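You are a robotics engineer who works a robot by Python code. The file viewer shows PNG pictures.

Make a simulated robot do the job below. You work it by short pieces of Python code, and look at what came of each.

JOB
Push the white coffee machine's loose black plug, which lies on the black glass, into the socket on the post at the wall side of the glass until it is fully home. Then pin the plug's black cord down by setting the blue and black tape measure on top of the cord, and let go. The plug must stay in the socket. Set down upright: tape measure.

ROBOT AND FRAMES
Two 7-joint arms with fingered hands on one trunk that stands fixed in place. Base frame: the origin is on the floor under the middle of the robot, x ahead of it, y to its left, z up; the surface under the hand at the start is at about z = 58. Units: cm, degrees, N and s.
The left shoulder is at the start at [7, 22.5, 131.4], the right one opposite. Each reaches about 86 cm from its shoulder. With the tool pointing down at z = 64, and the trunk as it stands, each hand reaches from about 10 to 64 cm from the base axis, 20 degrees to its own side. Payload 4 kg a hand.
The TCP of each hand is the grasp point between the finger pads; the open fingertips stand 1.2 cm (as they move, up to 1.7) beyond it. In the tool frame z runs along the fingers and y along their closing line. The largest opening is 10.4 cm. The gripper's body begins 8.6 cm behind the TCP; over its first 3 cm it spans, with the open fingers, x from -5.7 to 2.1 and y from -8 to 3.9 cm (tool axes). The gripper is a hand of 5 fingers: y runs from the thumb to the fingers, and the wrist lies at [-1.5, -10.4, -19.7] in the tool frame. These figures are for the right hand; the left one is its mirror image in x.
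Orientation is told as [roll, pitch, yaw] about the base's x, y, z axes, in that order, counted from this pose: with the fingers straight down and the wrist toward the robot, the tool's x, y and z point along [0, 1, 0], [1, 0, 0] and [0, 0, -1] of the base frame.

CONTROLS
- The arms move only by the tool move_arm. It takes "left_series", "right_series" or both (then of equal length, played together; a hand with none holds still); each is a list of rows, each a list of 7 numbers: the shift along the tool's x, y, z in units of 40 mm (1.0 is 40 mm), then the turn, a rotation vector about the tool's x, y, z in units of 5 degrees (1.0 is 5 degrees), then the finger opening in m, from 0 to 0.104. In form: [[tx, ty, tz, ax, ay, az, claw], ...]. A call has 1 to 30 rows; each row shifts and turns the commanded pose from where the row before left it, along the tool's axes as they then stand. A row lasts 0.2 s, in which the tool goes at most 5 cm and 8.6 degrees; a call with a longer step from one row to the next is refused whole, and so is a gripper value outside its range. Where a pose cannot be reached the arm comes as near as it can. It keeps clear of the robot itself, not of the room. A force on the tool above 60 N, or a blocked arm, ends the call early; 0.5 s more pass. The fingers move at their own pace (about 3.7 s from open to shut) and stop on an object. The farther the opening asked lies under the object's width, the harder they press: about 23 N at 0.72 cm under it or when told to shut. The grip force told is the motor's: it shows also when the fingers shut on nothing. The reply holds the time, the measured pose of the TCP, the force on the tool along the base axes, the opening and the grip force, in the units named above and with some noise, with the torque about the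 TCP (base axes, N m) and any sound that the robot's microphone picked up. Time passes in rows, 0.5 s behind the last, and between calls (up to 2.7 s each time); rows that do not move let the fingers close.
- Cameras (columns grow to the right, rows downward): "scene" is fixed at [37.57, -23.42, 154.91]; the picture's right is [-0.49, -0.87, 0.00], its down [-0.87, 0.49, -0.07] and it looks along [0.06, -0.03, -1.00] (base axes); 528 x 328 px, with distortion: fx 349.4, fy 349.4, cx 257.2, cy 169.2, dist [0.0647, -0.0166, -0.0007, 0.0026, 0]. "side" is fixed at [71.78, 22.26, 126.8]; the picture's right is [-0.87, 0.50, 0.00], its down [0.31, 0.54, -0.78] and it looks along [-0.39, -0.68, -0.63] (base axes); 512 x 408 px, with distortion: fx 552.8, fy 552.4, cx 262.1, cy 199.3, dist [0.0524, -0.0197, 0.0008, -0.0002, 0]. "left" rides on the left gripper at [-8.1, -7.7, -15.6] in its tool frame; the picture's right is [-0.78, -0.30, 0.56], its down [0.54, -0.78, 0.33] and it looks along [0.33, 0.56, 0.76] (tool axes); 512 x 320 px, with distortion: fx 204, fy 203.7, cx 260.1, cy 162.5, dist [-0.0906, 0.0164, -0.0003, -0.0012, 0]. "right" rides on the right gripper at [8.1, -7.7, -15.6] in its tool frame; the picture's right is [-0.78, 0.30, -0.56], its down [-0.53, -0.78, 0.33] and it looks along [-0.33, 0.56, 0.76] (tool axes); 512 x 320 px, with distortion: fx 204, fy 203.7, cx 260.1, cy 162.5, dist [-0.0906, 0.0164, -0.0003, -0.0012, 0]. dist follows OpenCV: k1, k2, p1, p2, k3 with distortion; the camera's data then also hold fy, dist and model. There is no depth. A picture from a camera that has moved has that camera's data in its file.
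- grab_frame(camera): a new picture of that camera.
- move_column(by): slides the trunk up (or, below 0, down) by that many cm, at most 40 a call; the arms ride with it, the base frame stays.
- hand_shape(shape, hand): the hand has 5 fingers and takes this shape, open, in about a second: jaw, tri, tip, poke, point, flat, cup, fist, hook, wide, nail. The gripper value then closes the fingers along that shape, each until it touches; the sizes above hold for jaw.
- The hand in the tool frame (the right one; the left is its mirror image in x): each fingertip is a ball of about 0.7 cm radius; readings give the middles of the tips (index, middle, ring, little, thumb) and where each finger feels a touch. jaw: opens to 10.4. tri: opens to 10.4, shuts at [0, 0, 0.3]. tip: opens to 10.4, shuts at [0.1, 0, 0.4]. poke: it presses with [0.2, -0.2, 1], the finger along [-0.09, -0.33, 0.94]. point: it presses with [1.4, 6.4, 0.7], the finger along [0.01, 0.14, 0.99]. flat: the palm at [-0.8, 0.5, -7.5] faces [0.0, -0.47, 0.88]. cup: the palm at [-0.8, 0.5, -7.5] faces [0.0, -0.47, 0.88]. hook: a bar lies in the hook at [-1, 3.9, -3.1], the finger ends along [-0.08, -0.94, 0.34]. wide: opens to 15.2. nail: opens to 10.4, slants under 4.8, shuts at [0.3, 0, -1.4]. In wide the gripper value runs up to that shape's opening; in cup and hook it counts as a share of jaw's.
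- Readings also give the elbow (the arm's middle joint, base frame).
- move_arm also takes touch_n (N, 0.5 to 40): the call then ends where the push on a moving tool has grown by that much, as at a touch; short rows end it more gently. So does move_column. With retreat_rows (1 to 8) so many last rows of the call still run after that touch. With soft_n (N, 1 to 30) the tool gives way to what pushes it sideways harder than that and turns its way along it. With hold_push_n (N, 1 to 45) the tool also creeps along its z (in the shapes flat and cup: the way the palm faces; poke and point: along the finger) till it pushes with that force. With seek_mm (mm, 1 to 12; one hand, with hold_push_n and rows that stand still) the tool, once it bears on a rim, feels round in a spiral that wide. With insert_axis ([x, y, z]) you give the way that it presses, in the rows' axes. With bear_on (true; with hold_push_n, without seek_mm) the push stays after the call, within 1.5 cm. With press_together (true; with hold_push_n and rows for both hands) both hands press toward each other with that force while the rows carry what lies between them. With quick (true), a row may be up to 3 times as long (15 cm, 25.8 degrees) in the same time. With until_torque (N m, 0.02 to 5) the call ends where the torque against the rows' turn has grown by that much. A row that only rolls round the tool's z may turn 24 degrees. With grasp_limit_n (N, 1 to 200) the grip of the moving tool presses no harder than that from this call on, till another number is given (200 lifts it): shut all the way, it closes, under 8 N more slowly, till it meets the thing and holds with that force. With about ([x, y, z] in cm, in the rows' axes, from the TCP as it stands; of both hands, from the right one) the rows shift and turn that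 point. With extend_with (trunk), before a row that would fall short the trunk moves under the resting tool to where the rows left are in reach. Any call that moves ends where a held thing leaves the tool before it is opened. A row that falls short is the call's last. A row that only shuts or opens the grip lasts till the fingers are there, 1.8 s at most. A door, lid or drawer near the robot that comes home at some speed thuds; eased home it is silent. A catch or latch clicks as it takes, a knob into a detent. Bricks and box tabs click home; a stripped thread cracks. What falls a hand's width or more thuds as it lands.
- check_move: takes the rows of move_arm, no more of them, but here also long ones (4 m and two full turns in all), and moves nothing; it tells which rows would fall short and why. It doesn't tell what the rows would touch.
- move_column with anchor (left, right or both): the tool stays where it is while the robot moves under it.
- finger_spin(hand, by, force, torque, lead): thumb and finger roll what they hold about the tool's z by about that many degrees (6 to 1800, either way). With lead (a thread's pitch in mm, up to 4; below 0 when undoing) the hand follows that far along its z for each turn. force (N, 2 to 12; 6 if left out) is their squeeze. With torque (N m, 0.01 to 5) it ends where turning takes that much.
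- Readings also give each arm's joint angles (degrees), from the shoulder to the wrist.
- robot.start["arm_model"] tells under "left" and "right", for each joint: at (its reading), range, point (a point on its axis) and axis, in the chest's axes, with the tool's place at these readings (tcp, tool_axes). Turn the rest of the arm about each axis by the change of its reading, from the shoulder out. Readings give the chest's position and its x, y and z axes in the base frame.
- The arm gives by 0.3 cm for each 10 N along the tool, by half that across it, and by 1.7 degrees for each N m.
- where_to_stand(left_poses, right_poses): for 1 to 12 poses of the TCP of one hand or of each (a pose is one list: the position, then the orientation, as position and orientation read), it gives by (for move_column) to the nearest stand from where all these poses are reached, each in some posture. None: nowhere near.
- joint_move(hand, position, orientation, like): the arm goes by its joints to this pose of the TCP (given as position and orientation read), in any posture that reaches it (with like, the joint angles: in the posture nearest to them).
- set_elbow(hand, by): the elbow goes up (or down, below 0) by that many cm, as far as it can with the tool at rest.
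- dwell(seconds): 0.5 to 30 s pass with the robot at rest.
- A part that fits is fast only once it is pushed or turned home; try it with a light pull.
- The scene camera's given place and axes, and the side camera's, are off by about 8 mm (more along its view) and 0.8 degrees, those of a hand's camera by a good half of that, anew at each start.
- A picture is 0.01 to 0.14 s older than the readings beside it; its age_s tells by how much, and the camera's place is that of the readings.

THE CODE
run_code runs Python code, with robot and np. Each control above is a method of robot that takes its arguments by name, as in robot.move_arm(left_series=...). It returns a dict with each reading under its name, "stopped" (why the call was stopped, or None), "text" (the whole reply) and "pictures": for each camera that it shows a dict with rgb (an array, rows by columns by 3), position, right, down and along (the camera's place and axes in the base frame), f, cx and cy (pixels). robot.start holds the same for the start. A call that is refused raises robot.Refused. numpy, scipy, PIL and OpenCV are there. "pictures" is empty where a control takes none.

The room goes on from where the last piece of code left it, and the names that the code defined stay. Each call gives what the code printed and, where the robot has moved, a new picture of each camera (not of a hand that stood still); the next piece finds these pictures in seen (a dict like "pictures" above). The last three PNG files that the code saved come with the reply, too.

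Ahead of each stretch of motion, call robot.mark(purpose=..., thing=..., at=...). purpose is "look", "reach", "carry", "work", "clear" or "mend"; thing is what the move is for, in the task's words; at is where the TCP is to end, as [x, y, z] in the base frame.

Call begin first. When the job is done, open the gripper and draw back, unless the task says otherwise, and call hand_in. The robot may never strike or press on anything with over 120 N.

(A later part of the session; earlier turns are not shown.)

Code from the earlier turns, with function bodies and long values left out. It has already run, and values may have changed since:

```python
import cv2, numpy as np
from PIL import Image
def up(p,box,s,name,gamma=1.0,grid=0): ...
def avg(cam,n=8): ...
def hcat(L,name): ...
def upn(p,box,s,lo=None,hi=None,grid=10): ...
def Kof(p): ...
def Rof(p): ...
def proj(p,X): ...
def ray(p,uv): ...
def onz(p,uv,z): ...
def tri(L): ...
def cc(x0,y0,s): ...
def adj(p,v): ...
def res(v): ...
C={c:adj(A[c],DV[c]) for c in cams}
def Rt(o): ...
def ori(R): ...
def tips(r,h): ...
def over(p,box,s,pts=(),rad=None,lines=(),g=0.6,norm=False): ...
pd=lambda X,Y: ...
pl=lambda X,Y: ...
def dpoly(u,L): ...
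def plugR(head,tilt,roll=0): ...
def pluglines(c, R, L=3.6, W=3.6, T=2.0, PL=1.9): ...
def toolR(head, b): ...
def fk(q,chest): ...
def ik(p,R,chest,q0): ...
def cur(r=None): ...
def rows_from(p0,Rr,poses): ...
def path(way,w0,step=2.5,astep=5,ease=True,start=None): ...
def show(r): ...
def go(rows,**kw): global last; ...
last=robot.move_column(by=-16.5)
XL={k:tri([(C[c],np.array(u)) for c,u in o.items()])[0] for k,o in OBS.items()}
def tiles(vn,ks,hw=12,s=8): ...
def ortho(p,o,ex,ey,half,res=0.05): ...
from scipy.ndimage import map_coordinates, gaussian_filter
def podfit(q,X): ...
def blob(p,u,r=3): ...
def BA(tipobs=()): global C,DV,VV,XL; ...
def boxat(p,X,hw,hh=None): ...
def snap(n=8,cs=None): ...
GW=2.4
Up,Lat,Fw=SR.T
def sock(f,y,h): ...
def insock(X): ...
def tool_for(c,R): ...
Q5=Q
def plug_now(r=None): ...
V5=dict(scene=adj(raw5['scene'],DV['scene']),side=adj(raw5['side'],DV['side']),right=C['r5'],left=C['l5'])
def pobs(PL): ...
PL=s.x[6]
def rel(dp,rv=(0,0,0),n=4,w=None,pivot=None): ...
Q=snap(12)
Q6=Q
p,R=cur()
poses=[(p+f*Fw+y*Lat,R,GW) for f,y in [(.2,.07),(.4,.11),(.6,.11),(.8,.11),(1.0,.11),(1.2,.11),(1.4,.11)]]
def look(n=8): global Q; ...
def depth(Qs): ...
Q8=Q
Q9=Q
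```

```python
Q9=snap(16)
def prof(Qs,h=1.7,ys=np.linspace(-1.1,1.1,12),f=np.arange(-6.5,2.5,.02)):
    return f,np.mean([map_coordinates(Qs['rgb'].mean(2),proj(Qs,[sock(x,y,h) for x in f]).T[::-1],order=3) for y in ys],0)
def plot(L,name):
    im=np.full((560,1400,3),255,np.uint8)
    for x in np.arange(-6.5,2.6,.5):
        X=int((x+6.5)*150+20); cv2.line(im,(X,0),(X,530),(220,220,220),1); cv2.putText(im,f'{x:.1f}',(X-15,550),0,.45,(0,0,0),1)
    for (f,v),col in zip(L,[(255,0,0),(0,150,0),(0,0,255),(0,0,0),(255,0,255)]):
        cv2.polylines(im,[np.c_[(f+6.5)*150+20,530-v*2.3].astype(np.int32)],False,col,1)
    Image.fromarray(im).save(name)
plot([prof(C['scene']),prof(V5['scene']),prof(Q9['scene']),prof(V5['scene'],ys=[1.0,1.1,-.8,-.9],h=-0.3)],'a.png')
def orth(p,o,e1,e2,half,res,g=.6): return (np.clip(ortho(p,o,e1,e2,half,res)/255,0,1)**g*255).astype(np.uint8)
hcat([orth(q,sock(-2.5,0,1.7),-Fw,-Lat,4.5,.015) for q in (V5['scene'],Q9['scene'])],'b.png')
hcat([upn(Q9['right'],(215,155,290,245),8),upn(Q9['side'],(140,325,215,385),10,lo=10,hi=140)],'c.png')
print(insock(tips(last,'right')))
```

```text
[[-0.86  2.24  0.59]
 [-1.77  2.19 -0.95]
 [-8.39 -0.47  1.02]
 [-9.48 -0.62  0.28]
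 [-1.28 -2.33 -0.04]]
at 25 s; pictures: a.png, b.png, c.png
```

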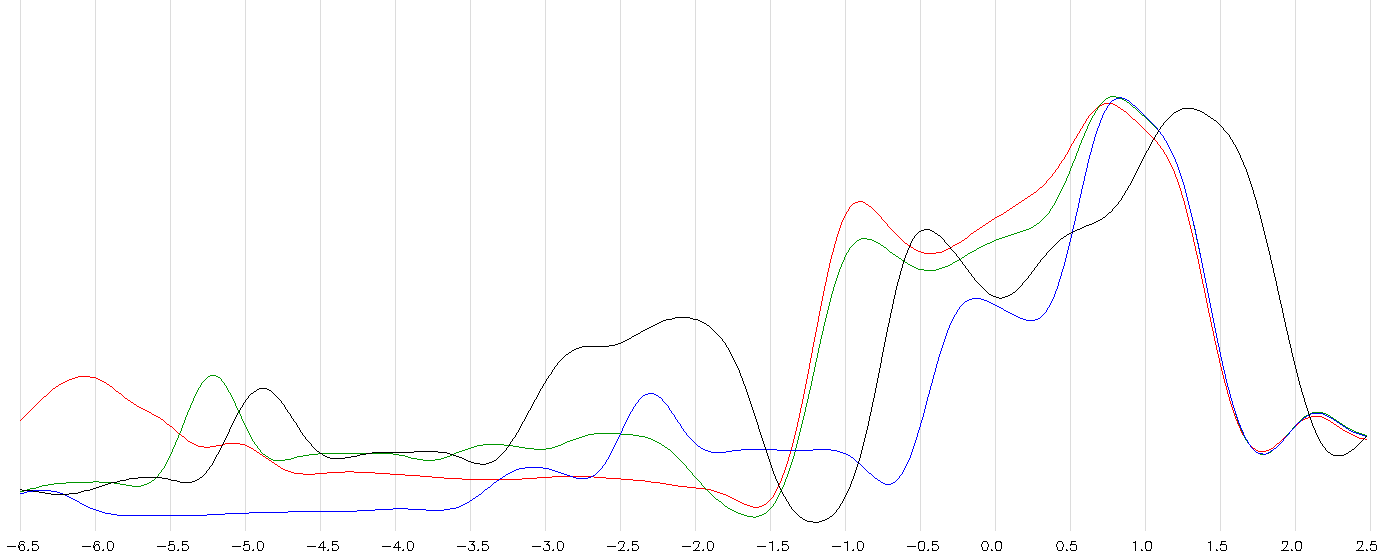

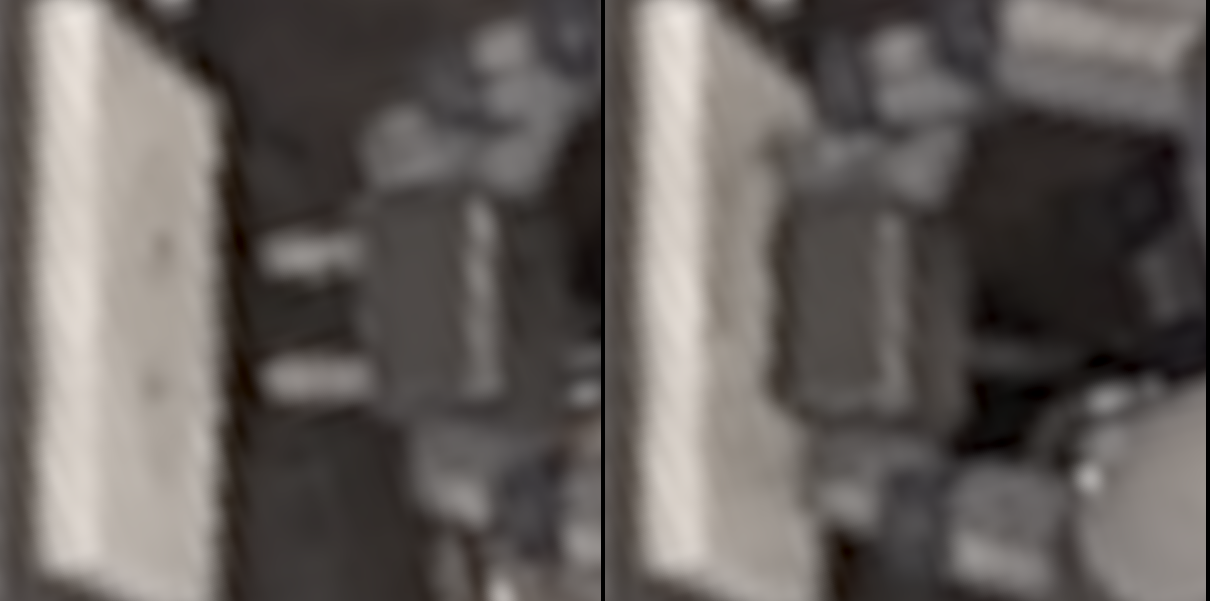

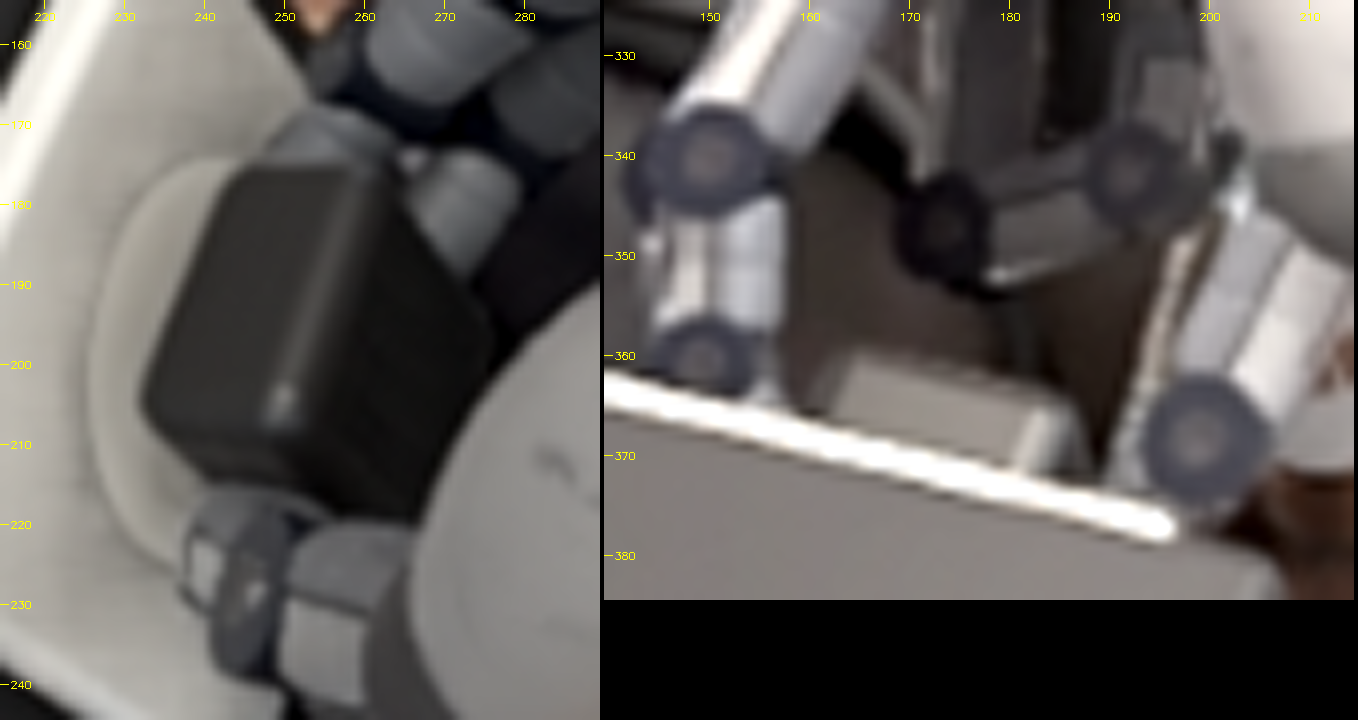

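```python
p,R=cur()
robot.mark(purpose='work',thing='black plug, pressed home from behind',at=sock(-3.6,-0.55,-0.4).tolist())
print(insock(p))
d=-insock(p)[1]*Lat-0.55*Lat+(-0.4-insock(p)[2])*Up
seq=[(-.25,0,4.6),(-.25,0,4.6),(-.7,0,4.6),(-1.5,0,4.6),(-2.3,0,4.6),(-2.9,.2,4.6),(-3.1,.5,3.5),(-3.15,.8,0),(-3.15,1,0),(-3.15,1,0)]
go(rows_from(p,R,[(p+f*Fw+k*d,R,w) for f,k,w in seq])); r10=last
print(insock(tips(last,'right')))
Q=snap(10); Q10=Q
plot([prof(Q9['scene']),prof(Q['scene'])],'a.png')
hcat([up(Q['right'],(185,155,285,240),7,None,.6,10),up(Q['left'],(292,48,340,92),14,None,.6,10)],'b.png')
hcat([orth(q,sock(-2.5,0,1.7),-Fw,-Lat,4.5,.015) for q in (Q['scene'],)]+[upn(Q['side'],(140,315,225,385),9,lo=10,hi=140)],'c.png')
```

```text
[-1.47  0.    0.06]
stopped None
t 27.8
right_position [58.65, -21.24, 63.59]
right_orientation [61.0, 0.7, -45.9]
right_wrist_force [-0.1, 0.1, 0.7]
right_wrist_torque [0.01, -0.01, 0.0]
right_width 2.27
right_grasp_force 0.1
right_fingertips [[0.81, 2.21, 0.4], [-0.88, 1.52, 0.42], [-2.55, -0.72, -5.46], [-3.67, -0.87, -6.2], [0.05, -1.65, 0.32]]
right_joint angles [0.8, 9.9, -6.6, 74.3, 9.9, -7.4, 72.5]
right_elbow [9.46, -28.01, 82.23]
chest position [0.07, -0.05, 114.92]
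* right joints allow a turn about the tool's z of [170.0, -80.0]
[[ -3.72   1.72   0.04]
 [ -4.51   1.    -1.44]
 [-10.42  -1.32  -0.02]
 [-11.61  -1.5   -0.64]
 [ -4.09  -2.16  -0.54]]
at 29 s; pictures: scene, right, side, a.png, b.png, c.png
```

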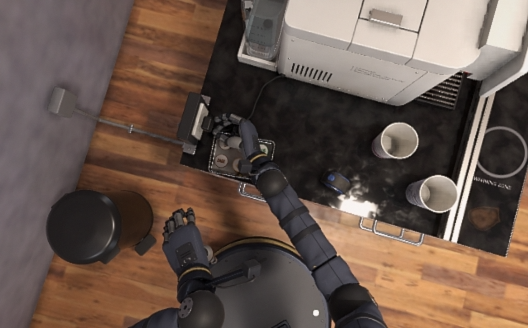

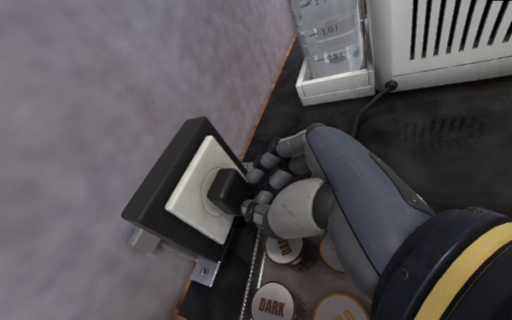

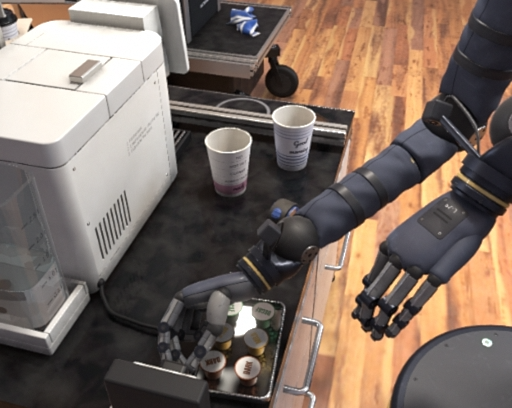

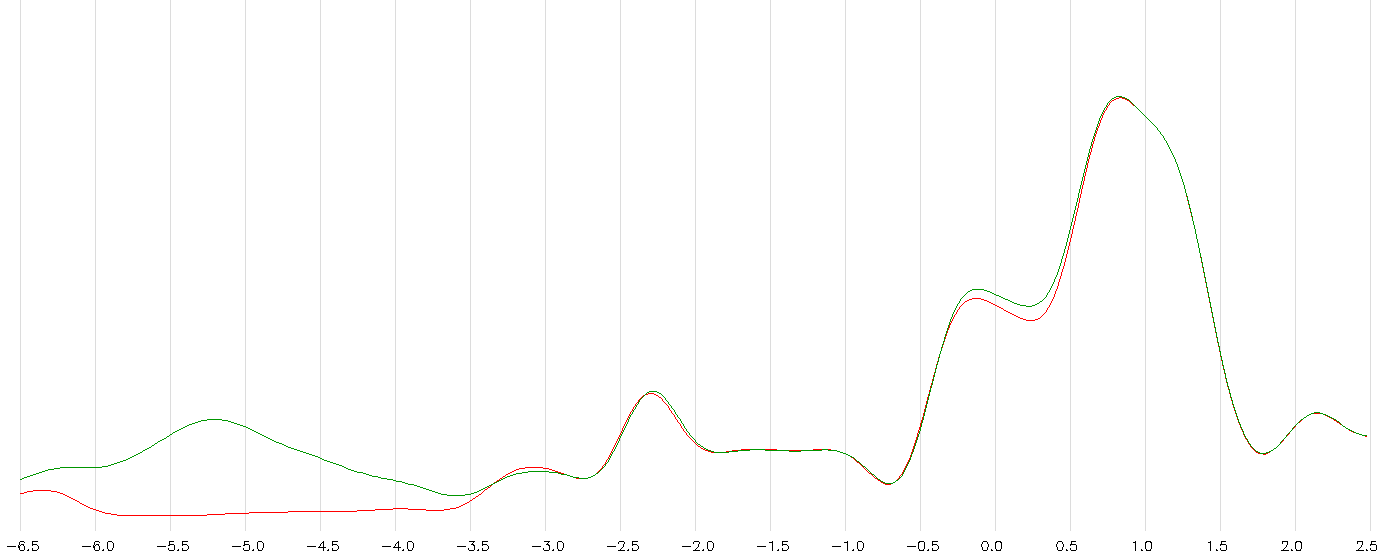

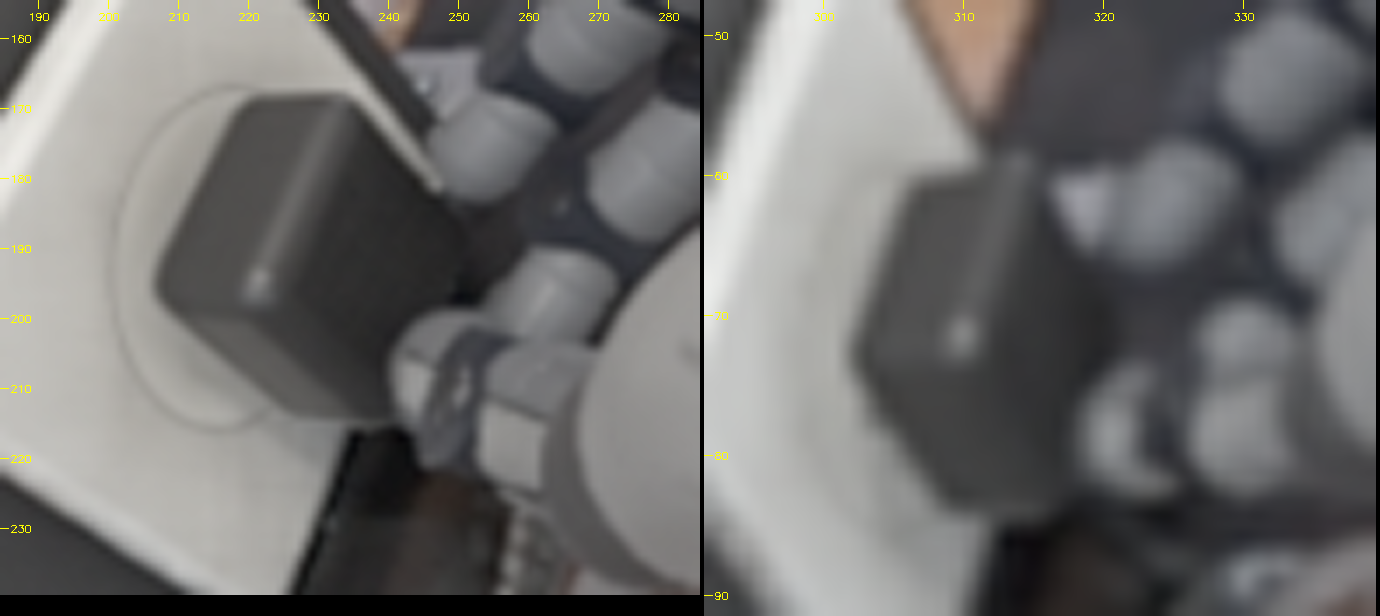

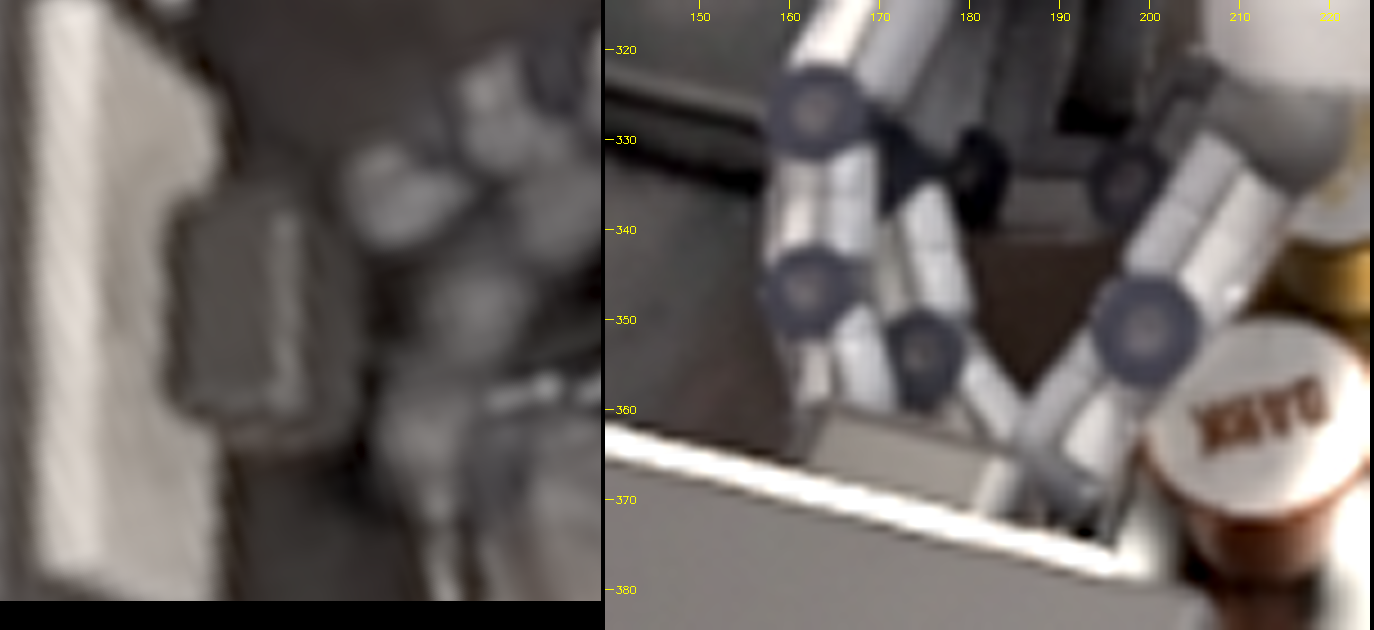

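```python
r=robot.grab_frame(camera='right'); print(r['text'])
```

```text
taken
at 29 s; pictures: none, as the robot has not moved
```

```python
last=robot.hand_shape(shape='poke',hand='right'); show(last); r11=last
print(insock(tips(last,'right')))
Q=snap(6)
hcat([up(Q['right'],(185,145,305,260),6,None,.6,10),upn(Q['side'],(140,300,240,385),8,lo=10,hi=140)],'a.png')
```

```text
stopped None
t 30.3
right_position [58.67, -21.2, 63.58]
right_orientation [61.0, 0.7, -45.8]
right_wrist_force [-0.4, -0.4, -0.4]
right_wrist_torque [0.01, 0.01, 0.02]
right_width 0.02
right_grasp_force 0.0
right_fingertips [[0.2, 0.42, 0.4], [-0.93, -0.28, -4.16], [-2.42, -0.73, -4.91], [-3.78, -0.92, -5.65], [0.97, 0.18, -3.93]]
right_joint angles [0.8, 9.8, -6.7, 74.2, 9.9, -7.3, 72.4]
right_elbow [9.69, -28.17, 82.42]
chest position [0.07, -0.04, 114.92]
[[ -3.94  -0.1   -0.48]
 [ -8.47  -0.85   0.75]
 [ -9.84  -1.33  -0.18]
 [-11.14  -1.55  -1.01]
 [ -7.35  -0.35   2.3 ]]
at 30 s; pictures: scene, right, side, a.png
```

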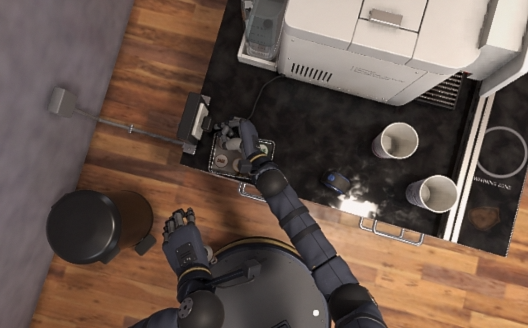

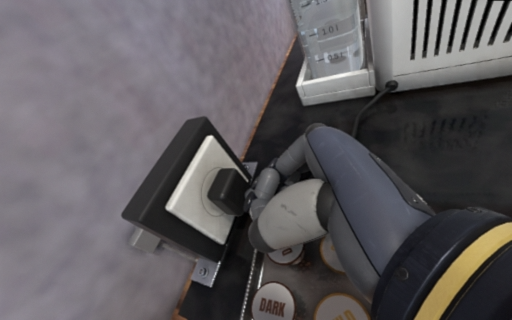

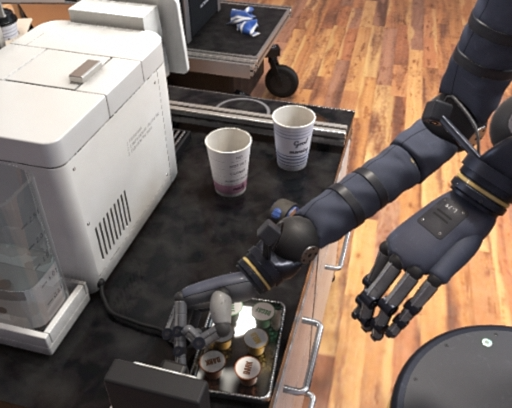

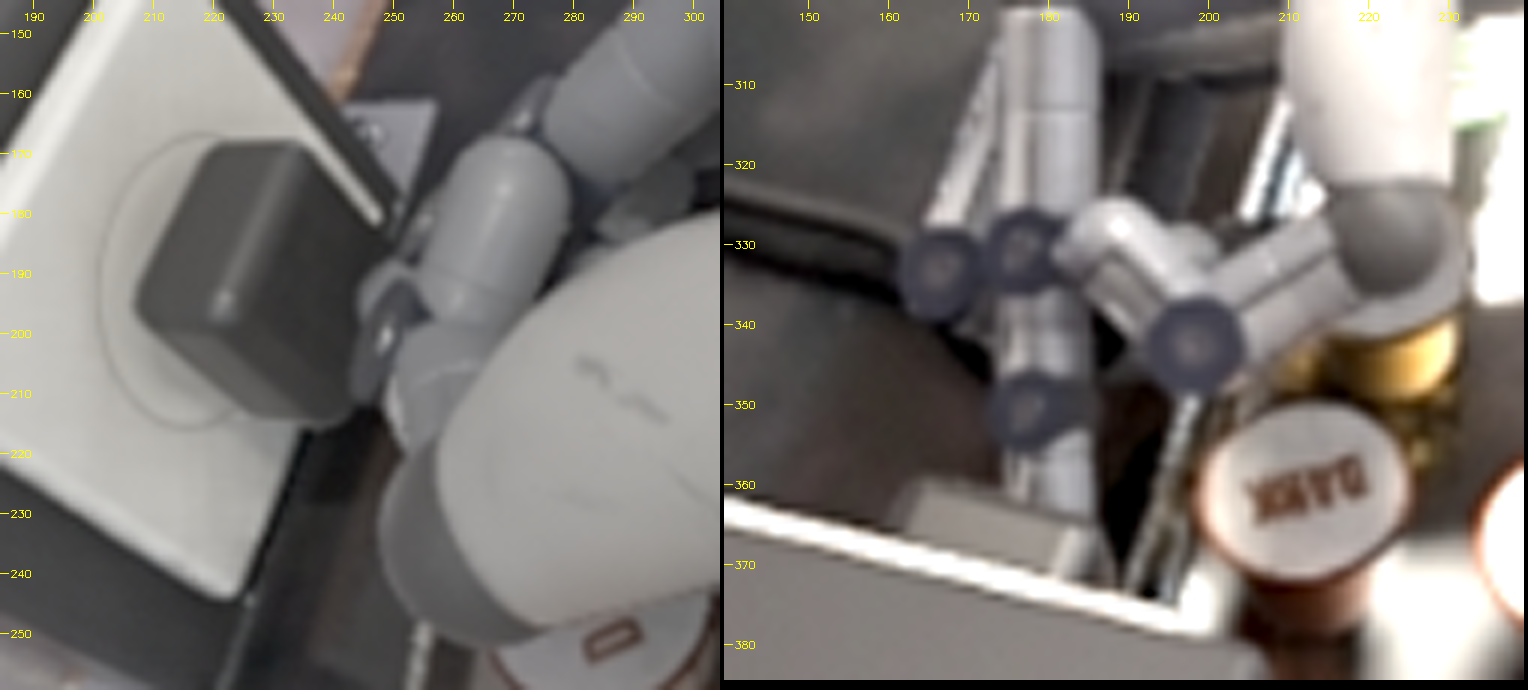

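```python
p,R=cur(); GW=0.0
d=0.15*Lat+0.5*Up
seq=[(.25,.5),(.5,1)]+[(f,1) for f in np.arange(.75,2.8,.25)]
robot.mark(purpose='work',thing='black plug, pressed home from behind',at=sock(-3.15,-0.4,0).tolist())
go(rows_from(p,R,[(p+f*Fw+k*d,R,GW) for f,k in seq]),touch_n=38); r12=last
print(insock(tips(last,'right'))[0],np.array(last['right_wrist_force'])@np.array([Fw,Lat,Up]).T)
Q=snap(10); Q12=Q
plot([prof(Q10['scene']),prof(Q['scene'])],'a.png')
hcat([up(Q['right'],(195,155,295,240),7,None,.6,10),up(Q['left'],(292,48,340,92),14,None,.6,10)],'b.png')
hcat([orth(q,sock(-2.5,0,1.7),-Fw,-Lat,4.5,.015) for q in (Q['scene'],)]+[upn(Q['side'],(140,315,225,385),9,lo=10,hi=140)],'c.png')
```

```text
stopped None
t 33.0
right_position [59.77, -21.11, 63.76]
right_orientation [60.3, 0.7, -46.1]
right_wrist_force [-18.3, -24.7, 0.1]
right_wrist_torque [-0.02, 0.0, 0.05]
right_width 0.02
right_grasp_force 0.0
right_fingertips [[0.23, -0.43, -0.03], [-0.87, -0.42, -4.69], [-2.61, -0.72, -5.47], [-3.7, -0.99, -6.12], [0.52, -0.28, -4.08]]
right_joint angles [2.8, 8.1, -5.6, 72.7, 8.7, -8.7, 71.3]
right_elbow [10.19, -27.11, 82.18]
chest position [-0.22, -0.15, 114.83]
* right_touch [[0.59, -0.35, 0.87], None, None, None, None]
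* right joints allow a turn about the tool's z of [40.0, -80.0]
* heard snap
[-3.44 -0.24 -0.06] [-30.41   4.53   0.1 ]
at 33 s; pictures: scene, right, side, a.png, b.png, c.png
```

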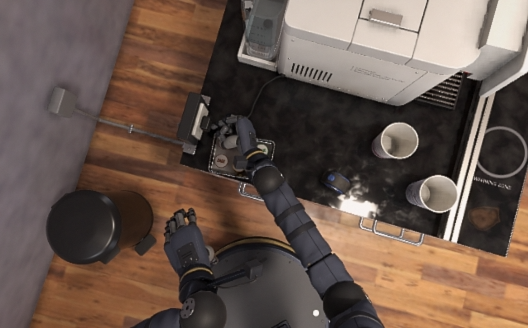

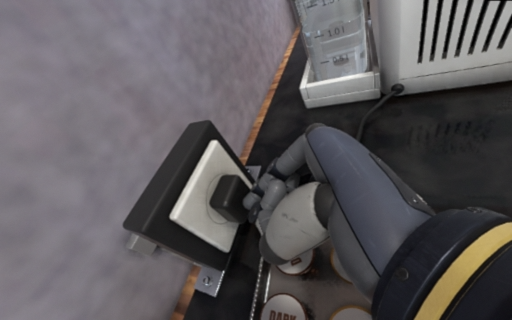

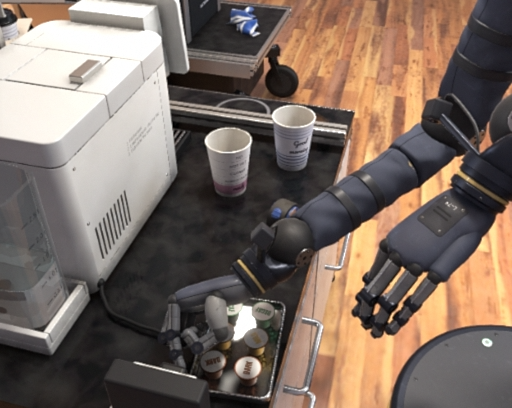

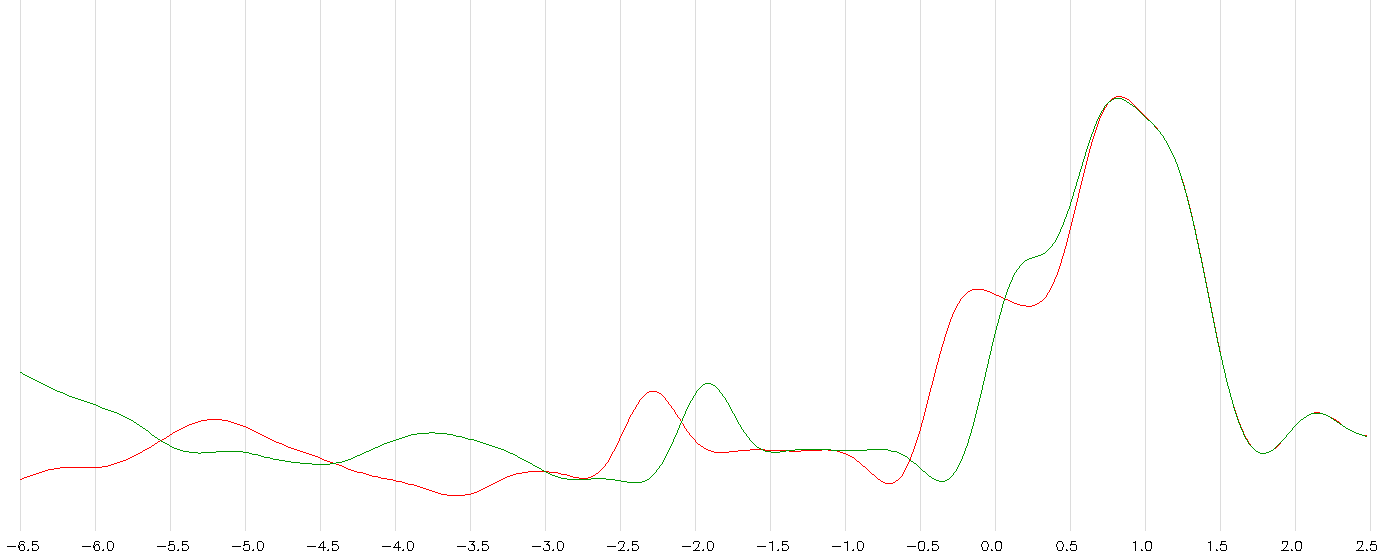

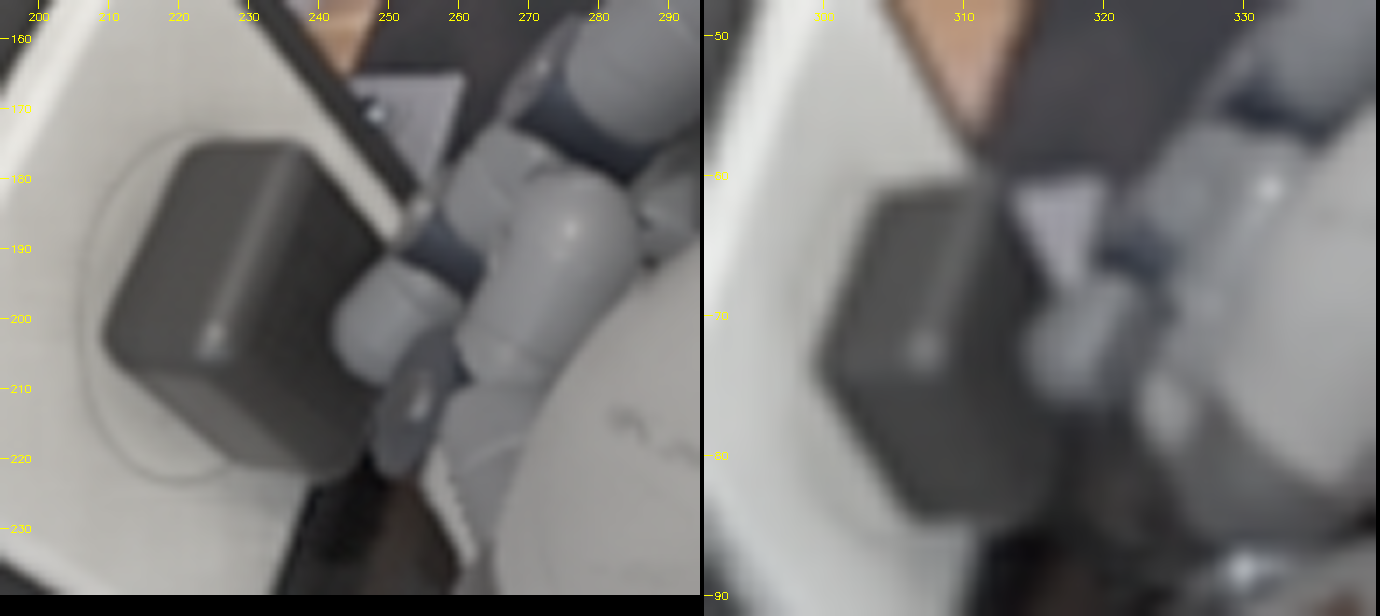

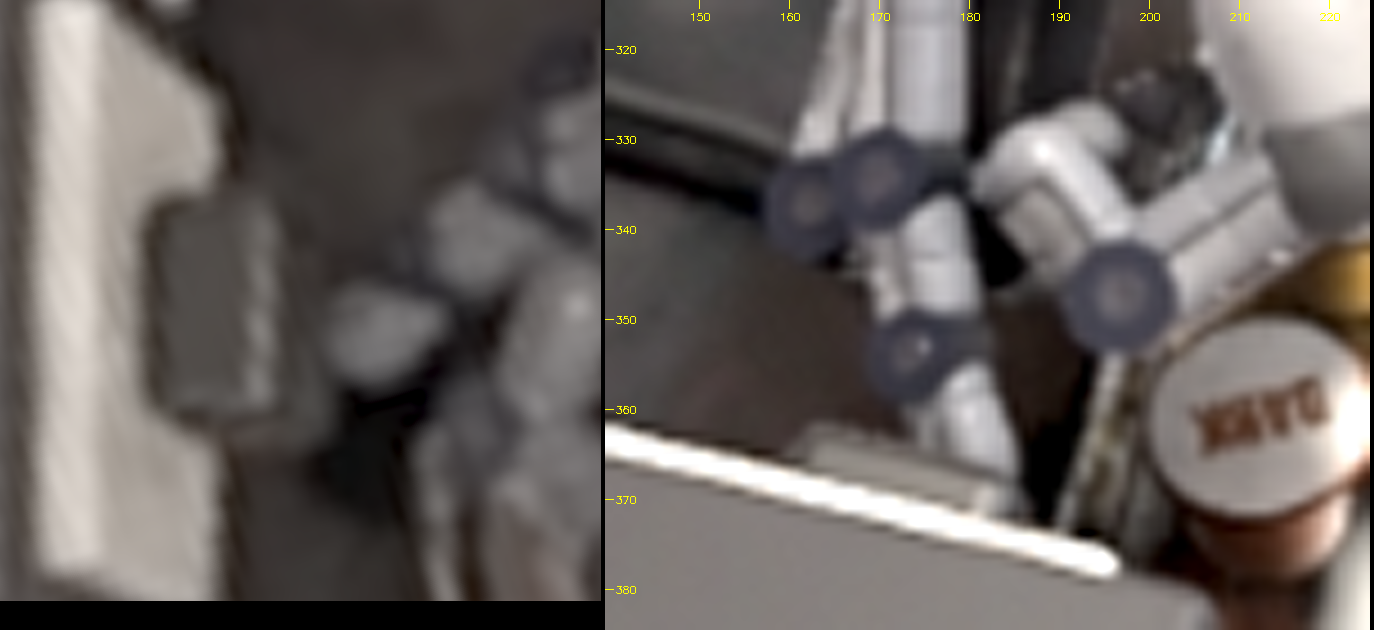

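```python
go(rel(0.45*Fw,n=3)); r13=last
Q=snap(10); Q13=Q
for q in (Q12,Q13):
    f,v=prof(q['scene']); k=(f>-2.5)&(f<-1.3); print(f[k][np.argmax(v[k])])
ts=cc(310,160,9); td=lambda X,Y:cc(255,190,9)(X-454,Y); tr=lambda X,Y:cc(88,210,9)(X-953,Y)
ZT=58.0
print('front bottom near',onz(C['side'],td(685,495),ZT),'front bottom far',onz(C['side'],td(553,455),ZT))
print('scene fn',onz(C['scene'],ts(92,192),ZT+.3),'ff',onz(C['scene'],ts(150,97),ZT+.3))
print('rear near/far',tri([(C['scene'],np.array(ts(312,315))),(C['right'],np.array(tr(1080,514)))]),tri([(C['scene'],np.array(ts(366,228))),(C['right'],np.array(tr(1285,493)))]))
print('clip centre',tri([(C['scene'],np.array(ts(222,258))),(C['side'],np.array(td(790,277))),(C['right'],np.array(tr(1058,292)))]))
print('button',XL['tb'])
def tapelines(c,head,L=6.8,W=3.2,Hh=6.6):
    R=plugR(head,0); a,w=R[:,0],R[:,1]; out=[]
    pr_=[(L/2,0),(L/2,Hh/2)]+[(L/2*np.cos(t),Hh/2+Hh/2*np.sin(t)) for t in np.linspace(0,np.pi,10)]+[(-L/2,0),(L/2,0)]
    for s_ in (1,-1):
        P_=[c+x*a+s_*W/2*w+[0,0,z] for x,z in pr_]; out+=list(zip(P_[:-1],P_[1:]))
    out+=[(c+x*a+W/2*w,c+x*a-W/2*w) for x in (L/2,-L/2)]
    return out
tc=np.array([31.3,-41.9,ZT]); th=29
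TL=tapelines(tc,th)
hcat([over(C['scene'],(310,160,360,205),9,lines=TL,norm=True),over(C['side'],(255,190,310,250),9,lines=TL,norm=True),over(C['right'],(88,210,140,275),9,lines=TL,norm=True)],'a.png')
hcat([up(Q['side'],(80,265,230,385),6,None,.5,10),up(Q['scene'],(200,65,300,150),6,None,.5,10)],'b.png')
```

```text
stopped None
t 34.1
right_position [60.19, -21.03, 63.71]
right_orientation [60.2, 0.7, -46.1]
right_wrist_force [-16.9, -28.8, -0.1]
right_wrist_torque [0.07, -0.04, 0.09]
right_width 0.02
right_grasp_force 0.0
right_fingertips [[0.35, -0.64, -0.04], [-0.87, -0.42, -4.69], [-2.61, -0.72, -5.47], [-3.7, -0.99, -6.12], [0.52, -0.28, -4.08]]
right_joint angles [3.3, 8.0, -5.7, 72.1, 8.7, -8.7, 71.3]
right_elbow [10.6, -26.82, 82.21]
chest position [-0.17, -0.19, 114.83]
* right_touch [[0.49, -0.46, 0.73], None, None, None, None]
* right joints allow a turn about the tool's z of [40.0, -80.0]
-1.900000000000098
-1.900000000000098
front bottom near [ 33.08 -39.25  58.  ] front bottom far [ 34.8  -41.55  58.  ]
scene fn [ 33.29 -38.9   58.3 ] ff [ 34.96 -41.89  58.3 ]
rear near/far (array([ 27.05, -42.4 ,  60.56]), [array([0. , 0.1]), array([ 0.1, -0.1])]) (array([ 28.49, -45.14,  60.29]), [array([0. , 0.1]), array([ 0.1, -0.1])])
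clip centre (array([ 29.99, -40.42,  61.69]), [array([-1.1,  0.3]), array([ 0.3, -0.5]), array([1.7, 0.7])])
button [ 33.02 -40.93  64.37]
at 34 s; pictures: scene, side, a.png, b.png
```

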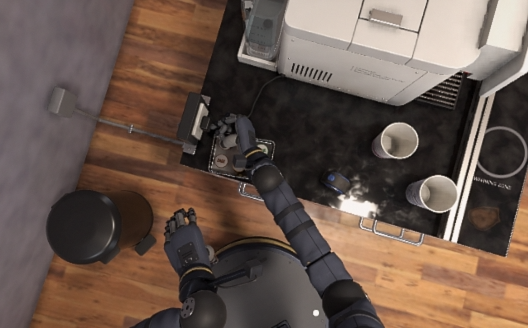

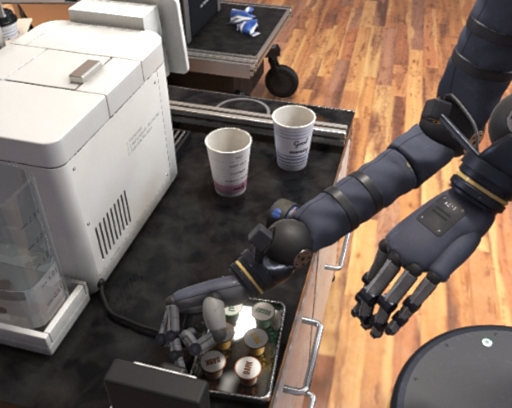

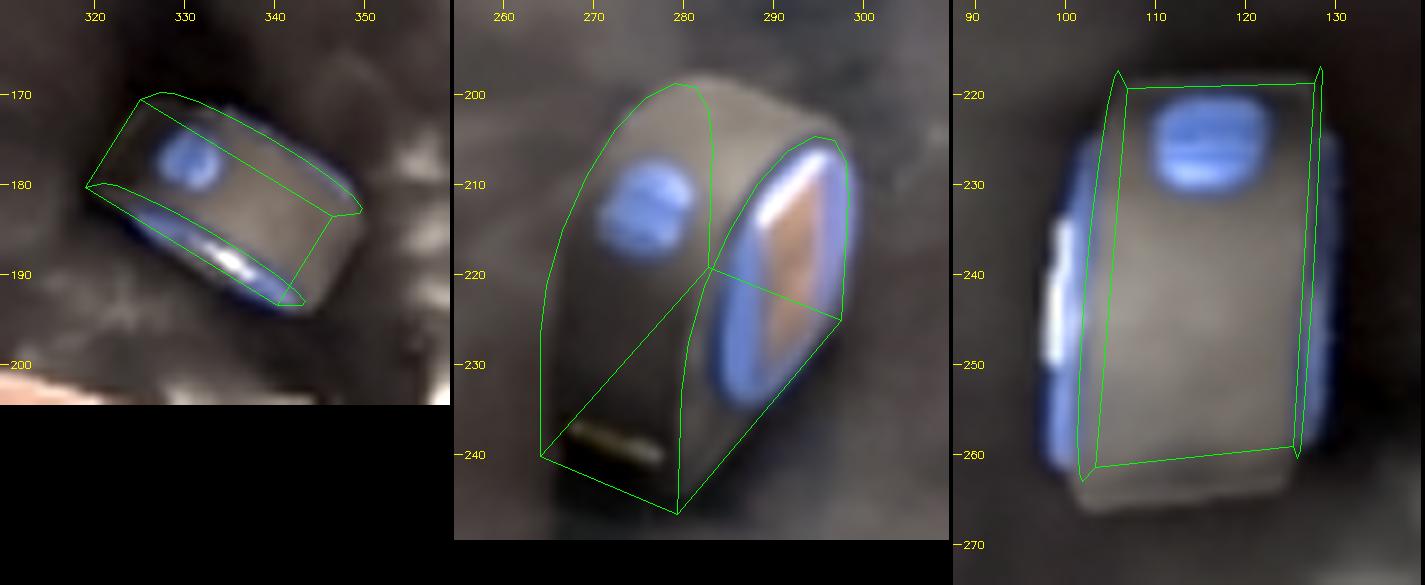

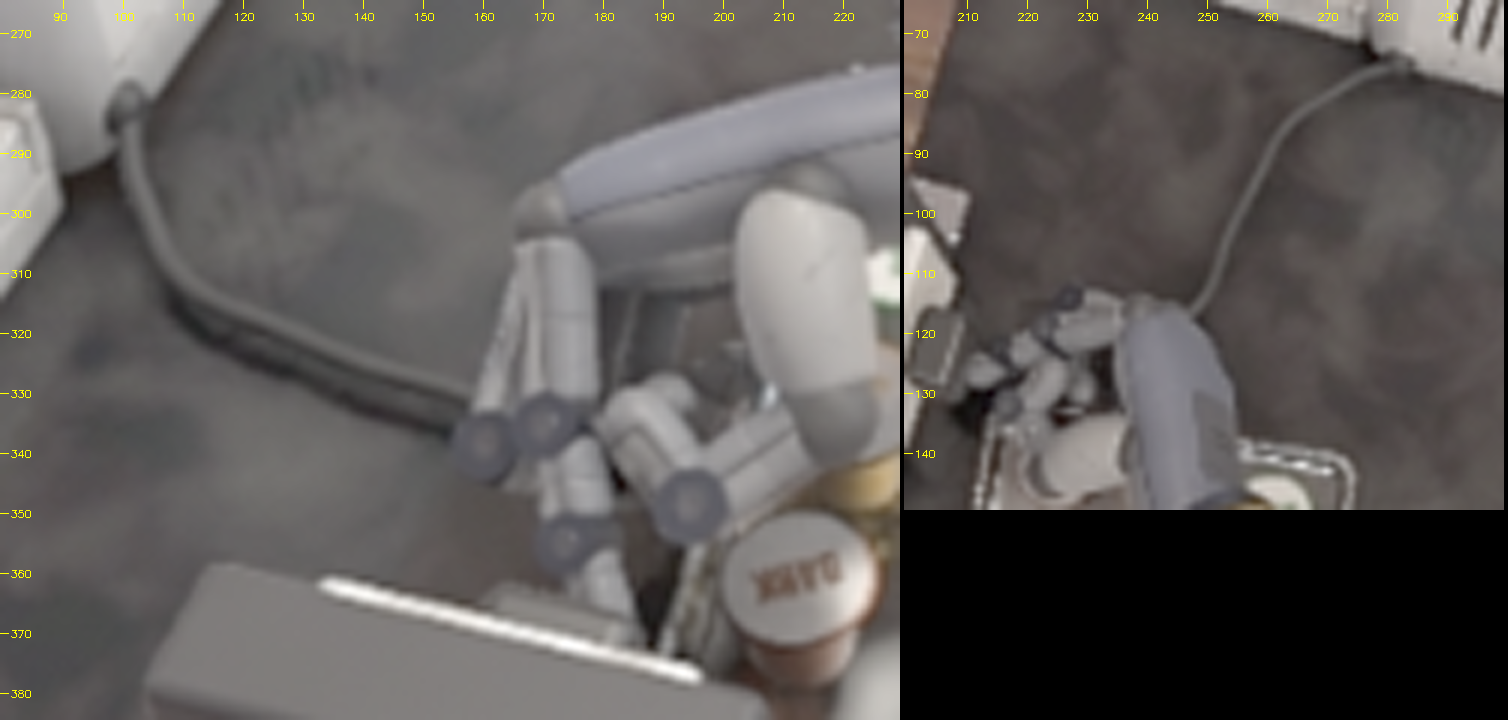

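```python
p,R=cur()
tc=np.array([30.95,-42.1,ZT]); th=28.5
way=[(p-3.2*Fw+[0,0,.3],R,0),(np.array([54.5,-27,69.5]),toolR(42,50),0),(np.array([41,-36.5,74]),toolR(35,20),0),(np.array([30.6,-42.3,71.5]),toolR(th,0),0)]
# the commanded pose lies ahead of the measured one by the give under the press
pcmd=np.array(r11['right_position'])+3.2*Fw+0.15*Lat+0.5*Up; Rcmd=Rt(r11['right_orientation'])
way[0]=(pcmd-4.0*Fw+[0,0,.2],Rcmd,0)
rows,po=path(way,0,step=2.4,astep=5,start=(pcmd,Rcmd))
ck=robot.check_move(right_series=rows); print(len(rows),ck['text'])
assert 'every row' in ck['text']
robot.mark(purpose='reach',thing='blue and black tape measure',at=[30.95,-42.1,63.0])
go(rows)
last=robot.hand_shape(shape='tri',hand='right'); show(last); r14=last
Q=snap(10); Q14=Q
TL=tapelines(tc,th,7.2,3.1,7.0)
hcat([over(Q['right'],boxat(Q['right'],tc+[0,0,4],55),6,lines=TL),over(Q['side'],(240,150,330,255),7,lines=TL)],'a.png')
hcat([up(Q['side'],(80,265,230,385),6,None,.5,10),up(Q['scene'],(190,65,300,150),7,None,.5,10)],'b.png')
hcat([up(Q['left'],(280,0,440,110),7,None,.5,10)],'c.png')
```

```text
21 every row is in reach
right fingertips at the last pose, as now bent (base frame): [[30.7, -41.5, 71.5], [29.7, -42.4, 76.2], [28.1, -42.9, 77.0], [27.0, -43.2, 77.6], [31.0, -41.7, 75.6]]
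stopped None
t 38.7
right_position [30.63, -42.25, 71.56]
right_orientation [0.2, -0.4, -61.7]
right_wrist_force [0.4, 0.4, 0.1]
right_wrist_torque [0.0, -0.01, 0.0]
right_width 0.02
right_grasp_force 0.0
right_fingertips [[0.26, 0.01, 0.32], [-0.87, -0.42, -4.69], [-2.61, -0.72, -5.47], [-3.7, -0.99, -6.12], [0.52, -0.28, -4.08]]
right_joint angles [-30.8, 24.7, 11.2, 128.5, -7.5, -84.1, 68.0]
right_elbow [-6.57, -36.69, 88.33]
chest position [-0.01, 0.0, 114.92]
* right joints allow a turn about the tool's z of [80.0, -70.0]
stopped None
t 39.6
right_position [30.7, -42.37, 71.58]
right_orientation [0.1, -0.3, -61.6]
right_wrist_force [0.5, 0.7, 0.4]
right_wrist_torque [-0.02, -0.01, -0.03]
right_width 9.53
right_grasp_force 0.0
right_fingertips [[0.79, 5.5, 0.34], [-0.92, 5.37, 0.38], [-2.61, -0.72, -5.47], [-3.55, -0.76, -6.24], [0.03, -5.64, 0.27]]
right_joint angles [-30.6, 24.7, 11.2, 128.4, -7.5, -84.2, 67.9]
right_elbow [-6.31, -36.63, 88.24]
chest position [-0.01, 0.0, 114.92]
at 40 s; pictures: scene, right, side, a.png, b.png, c.png
```

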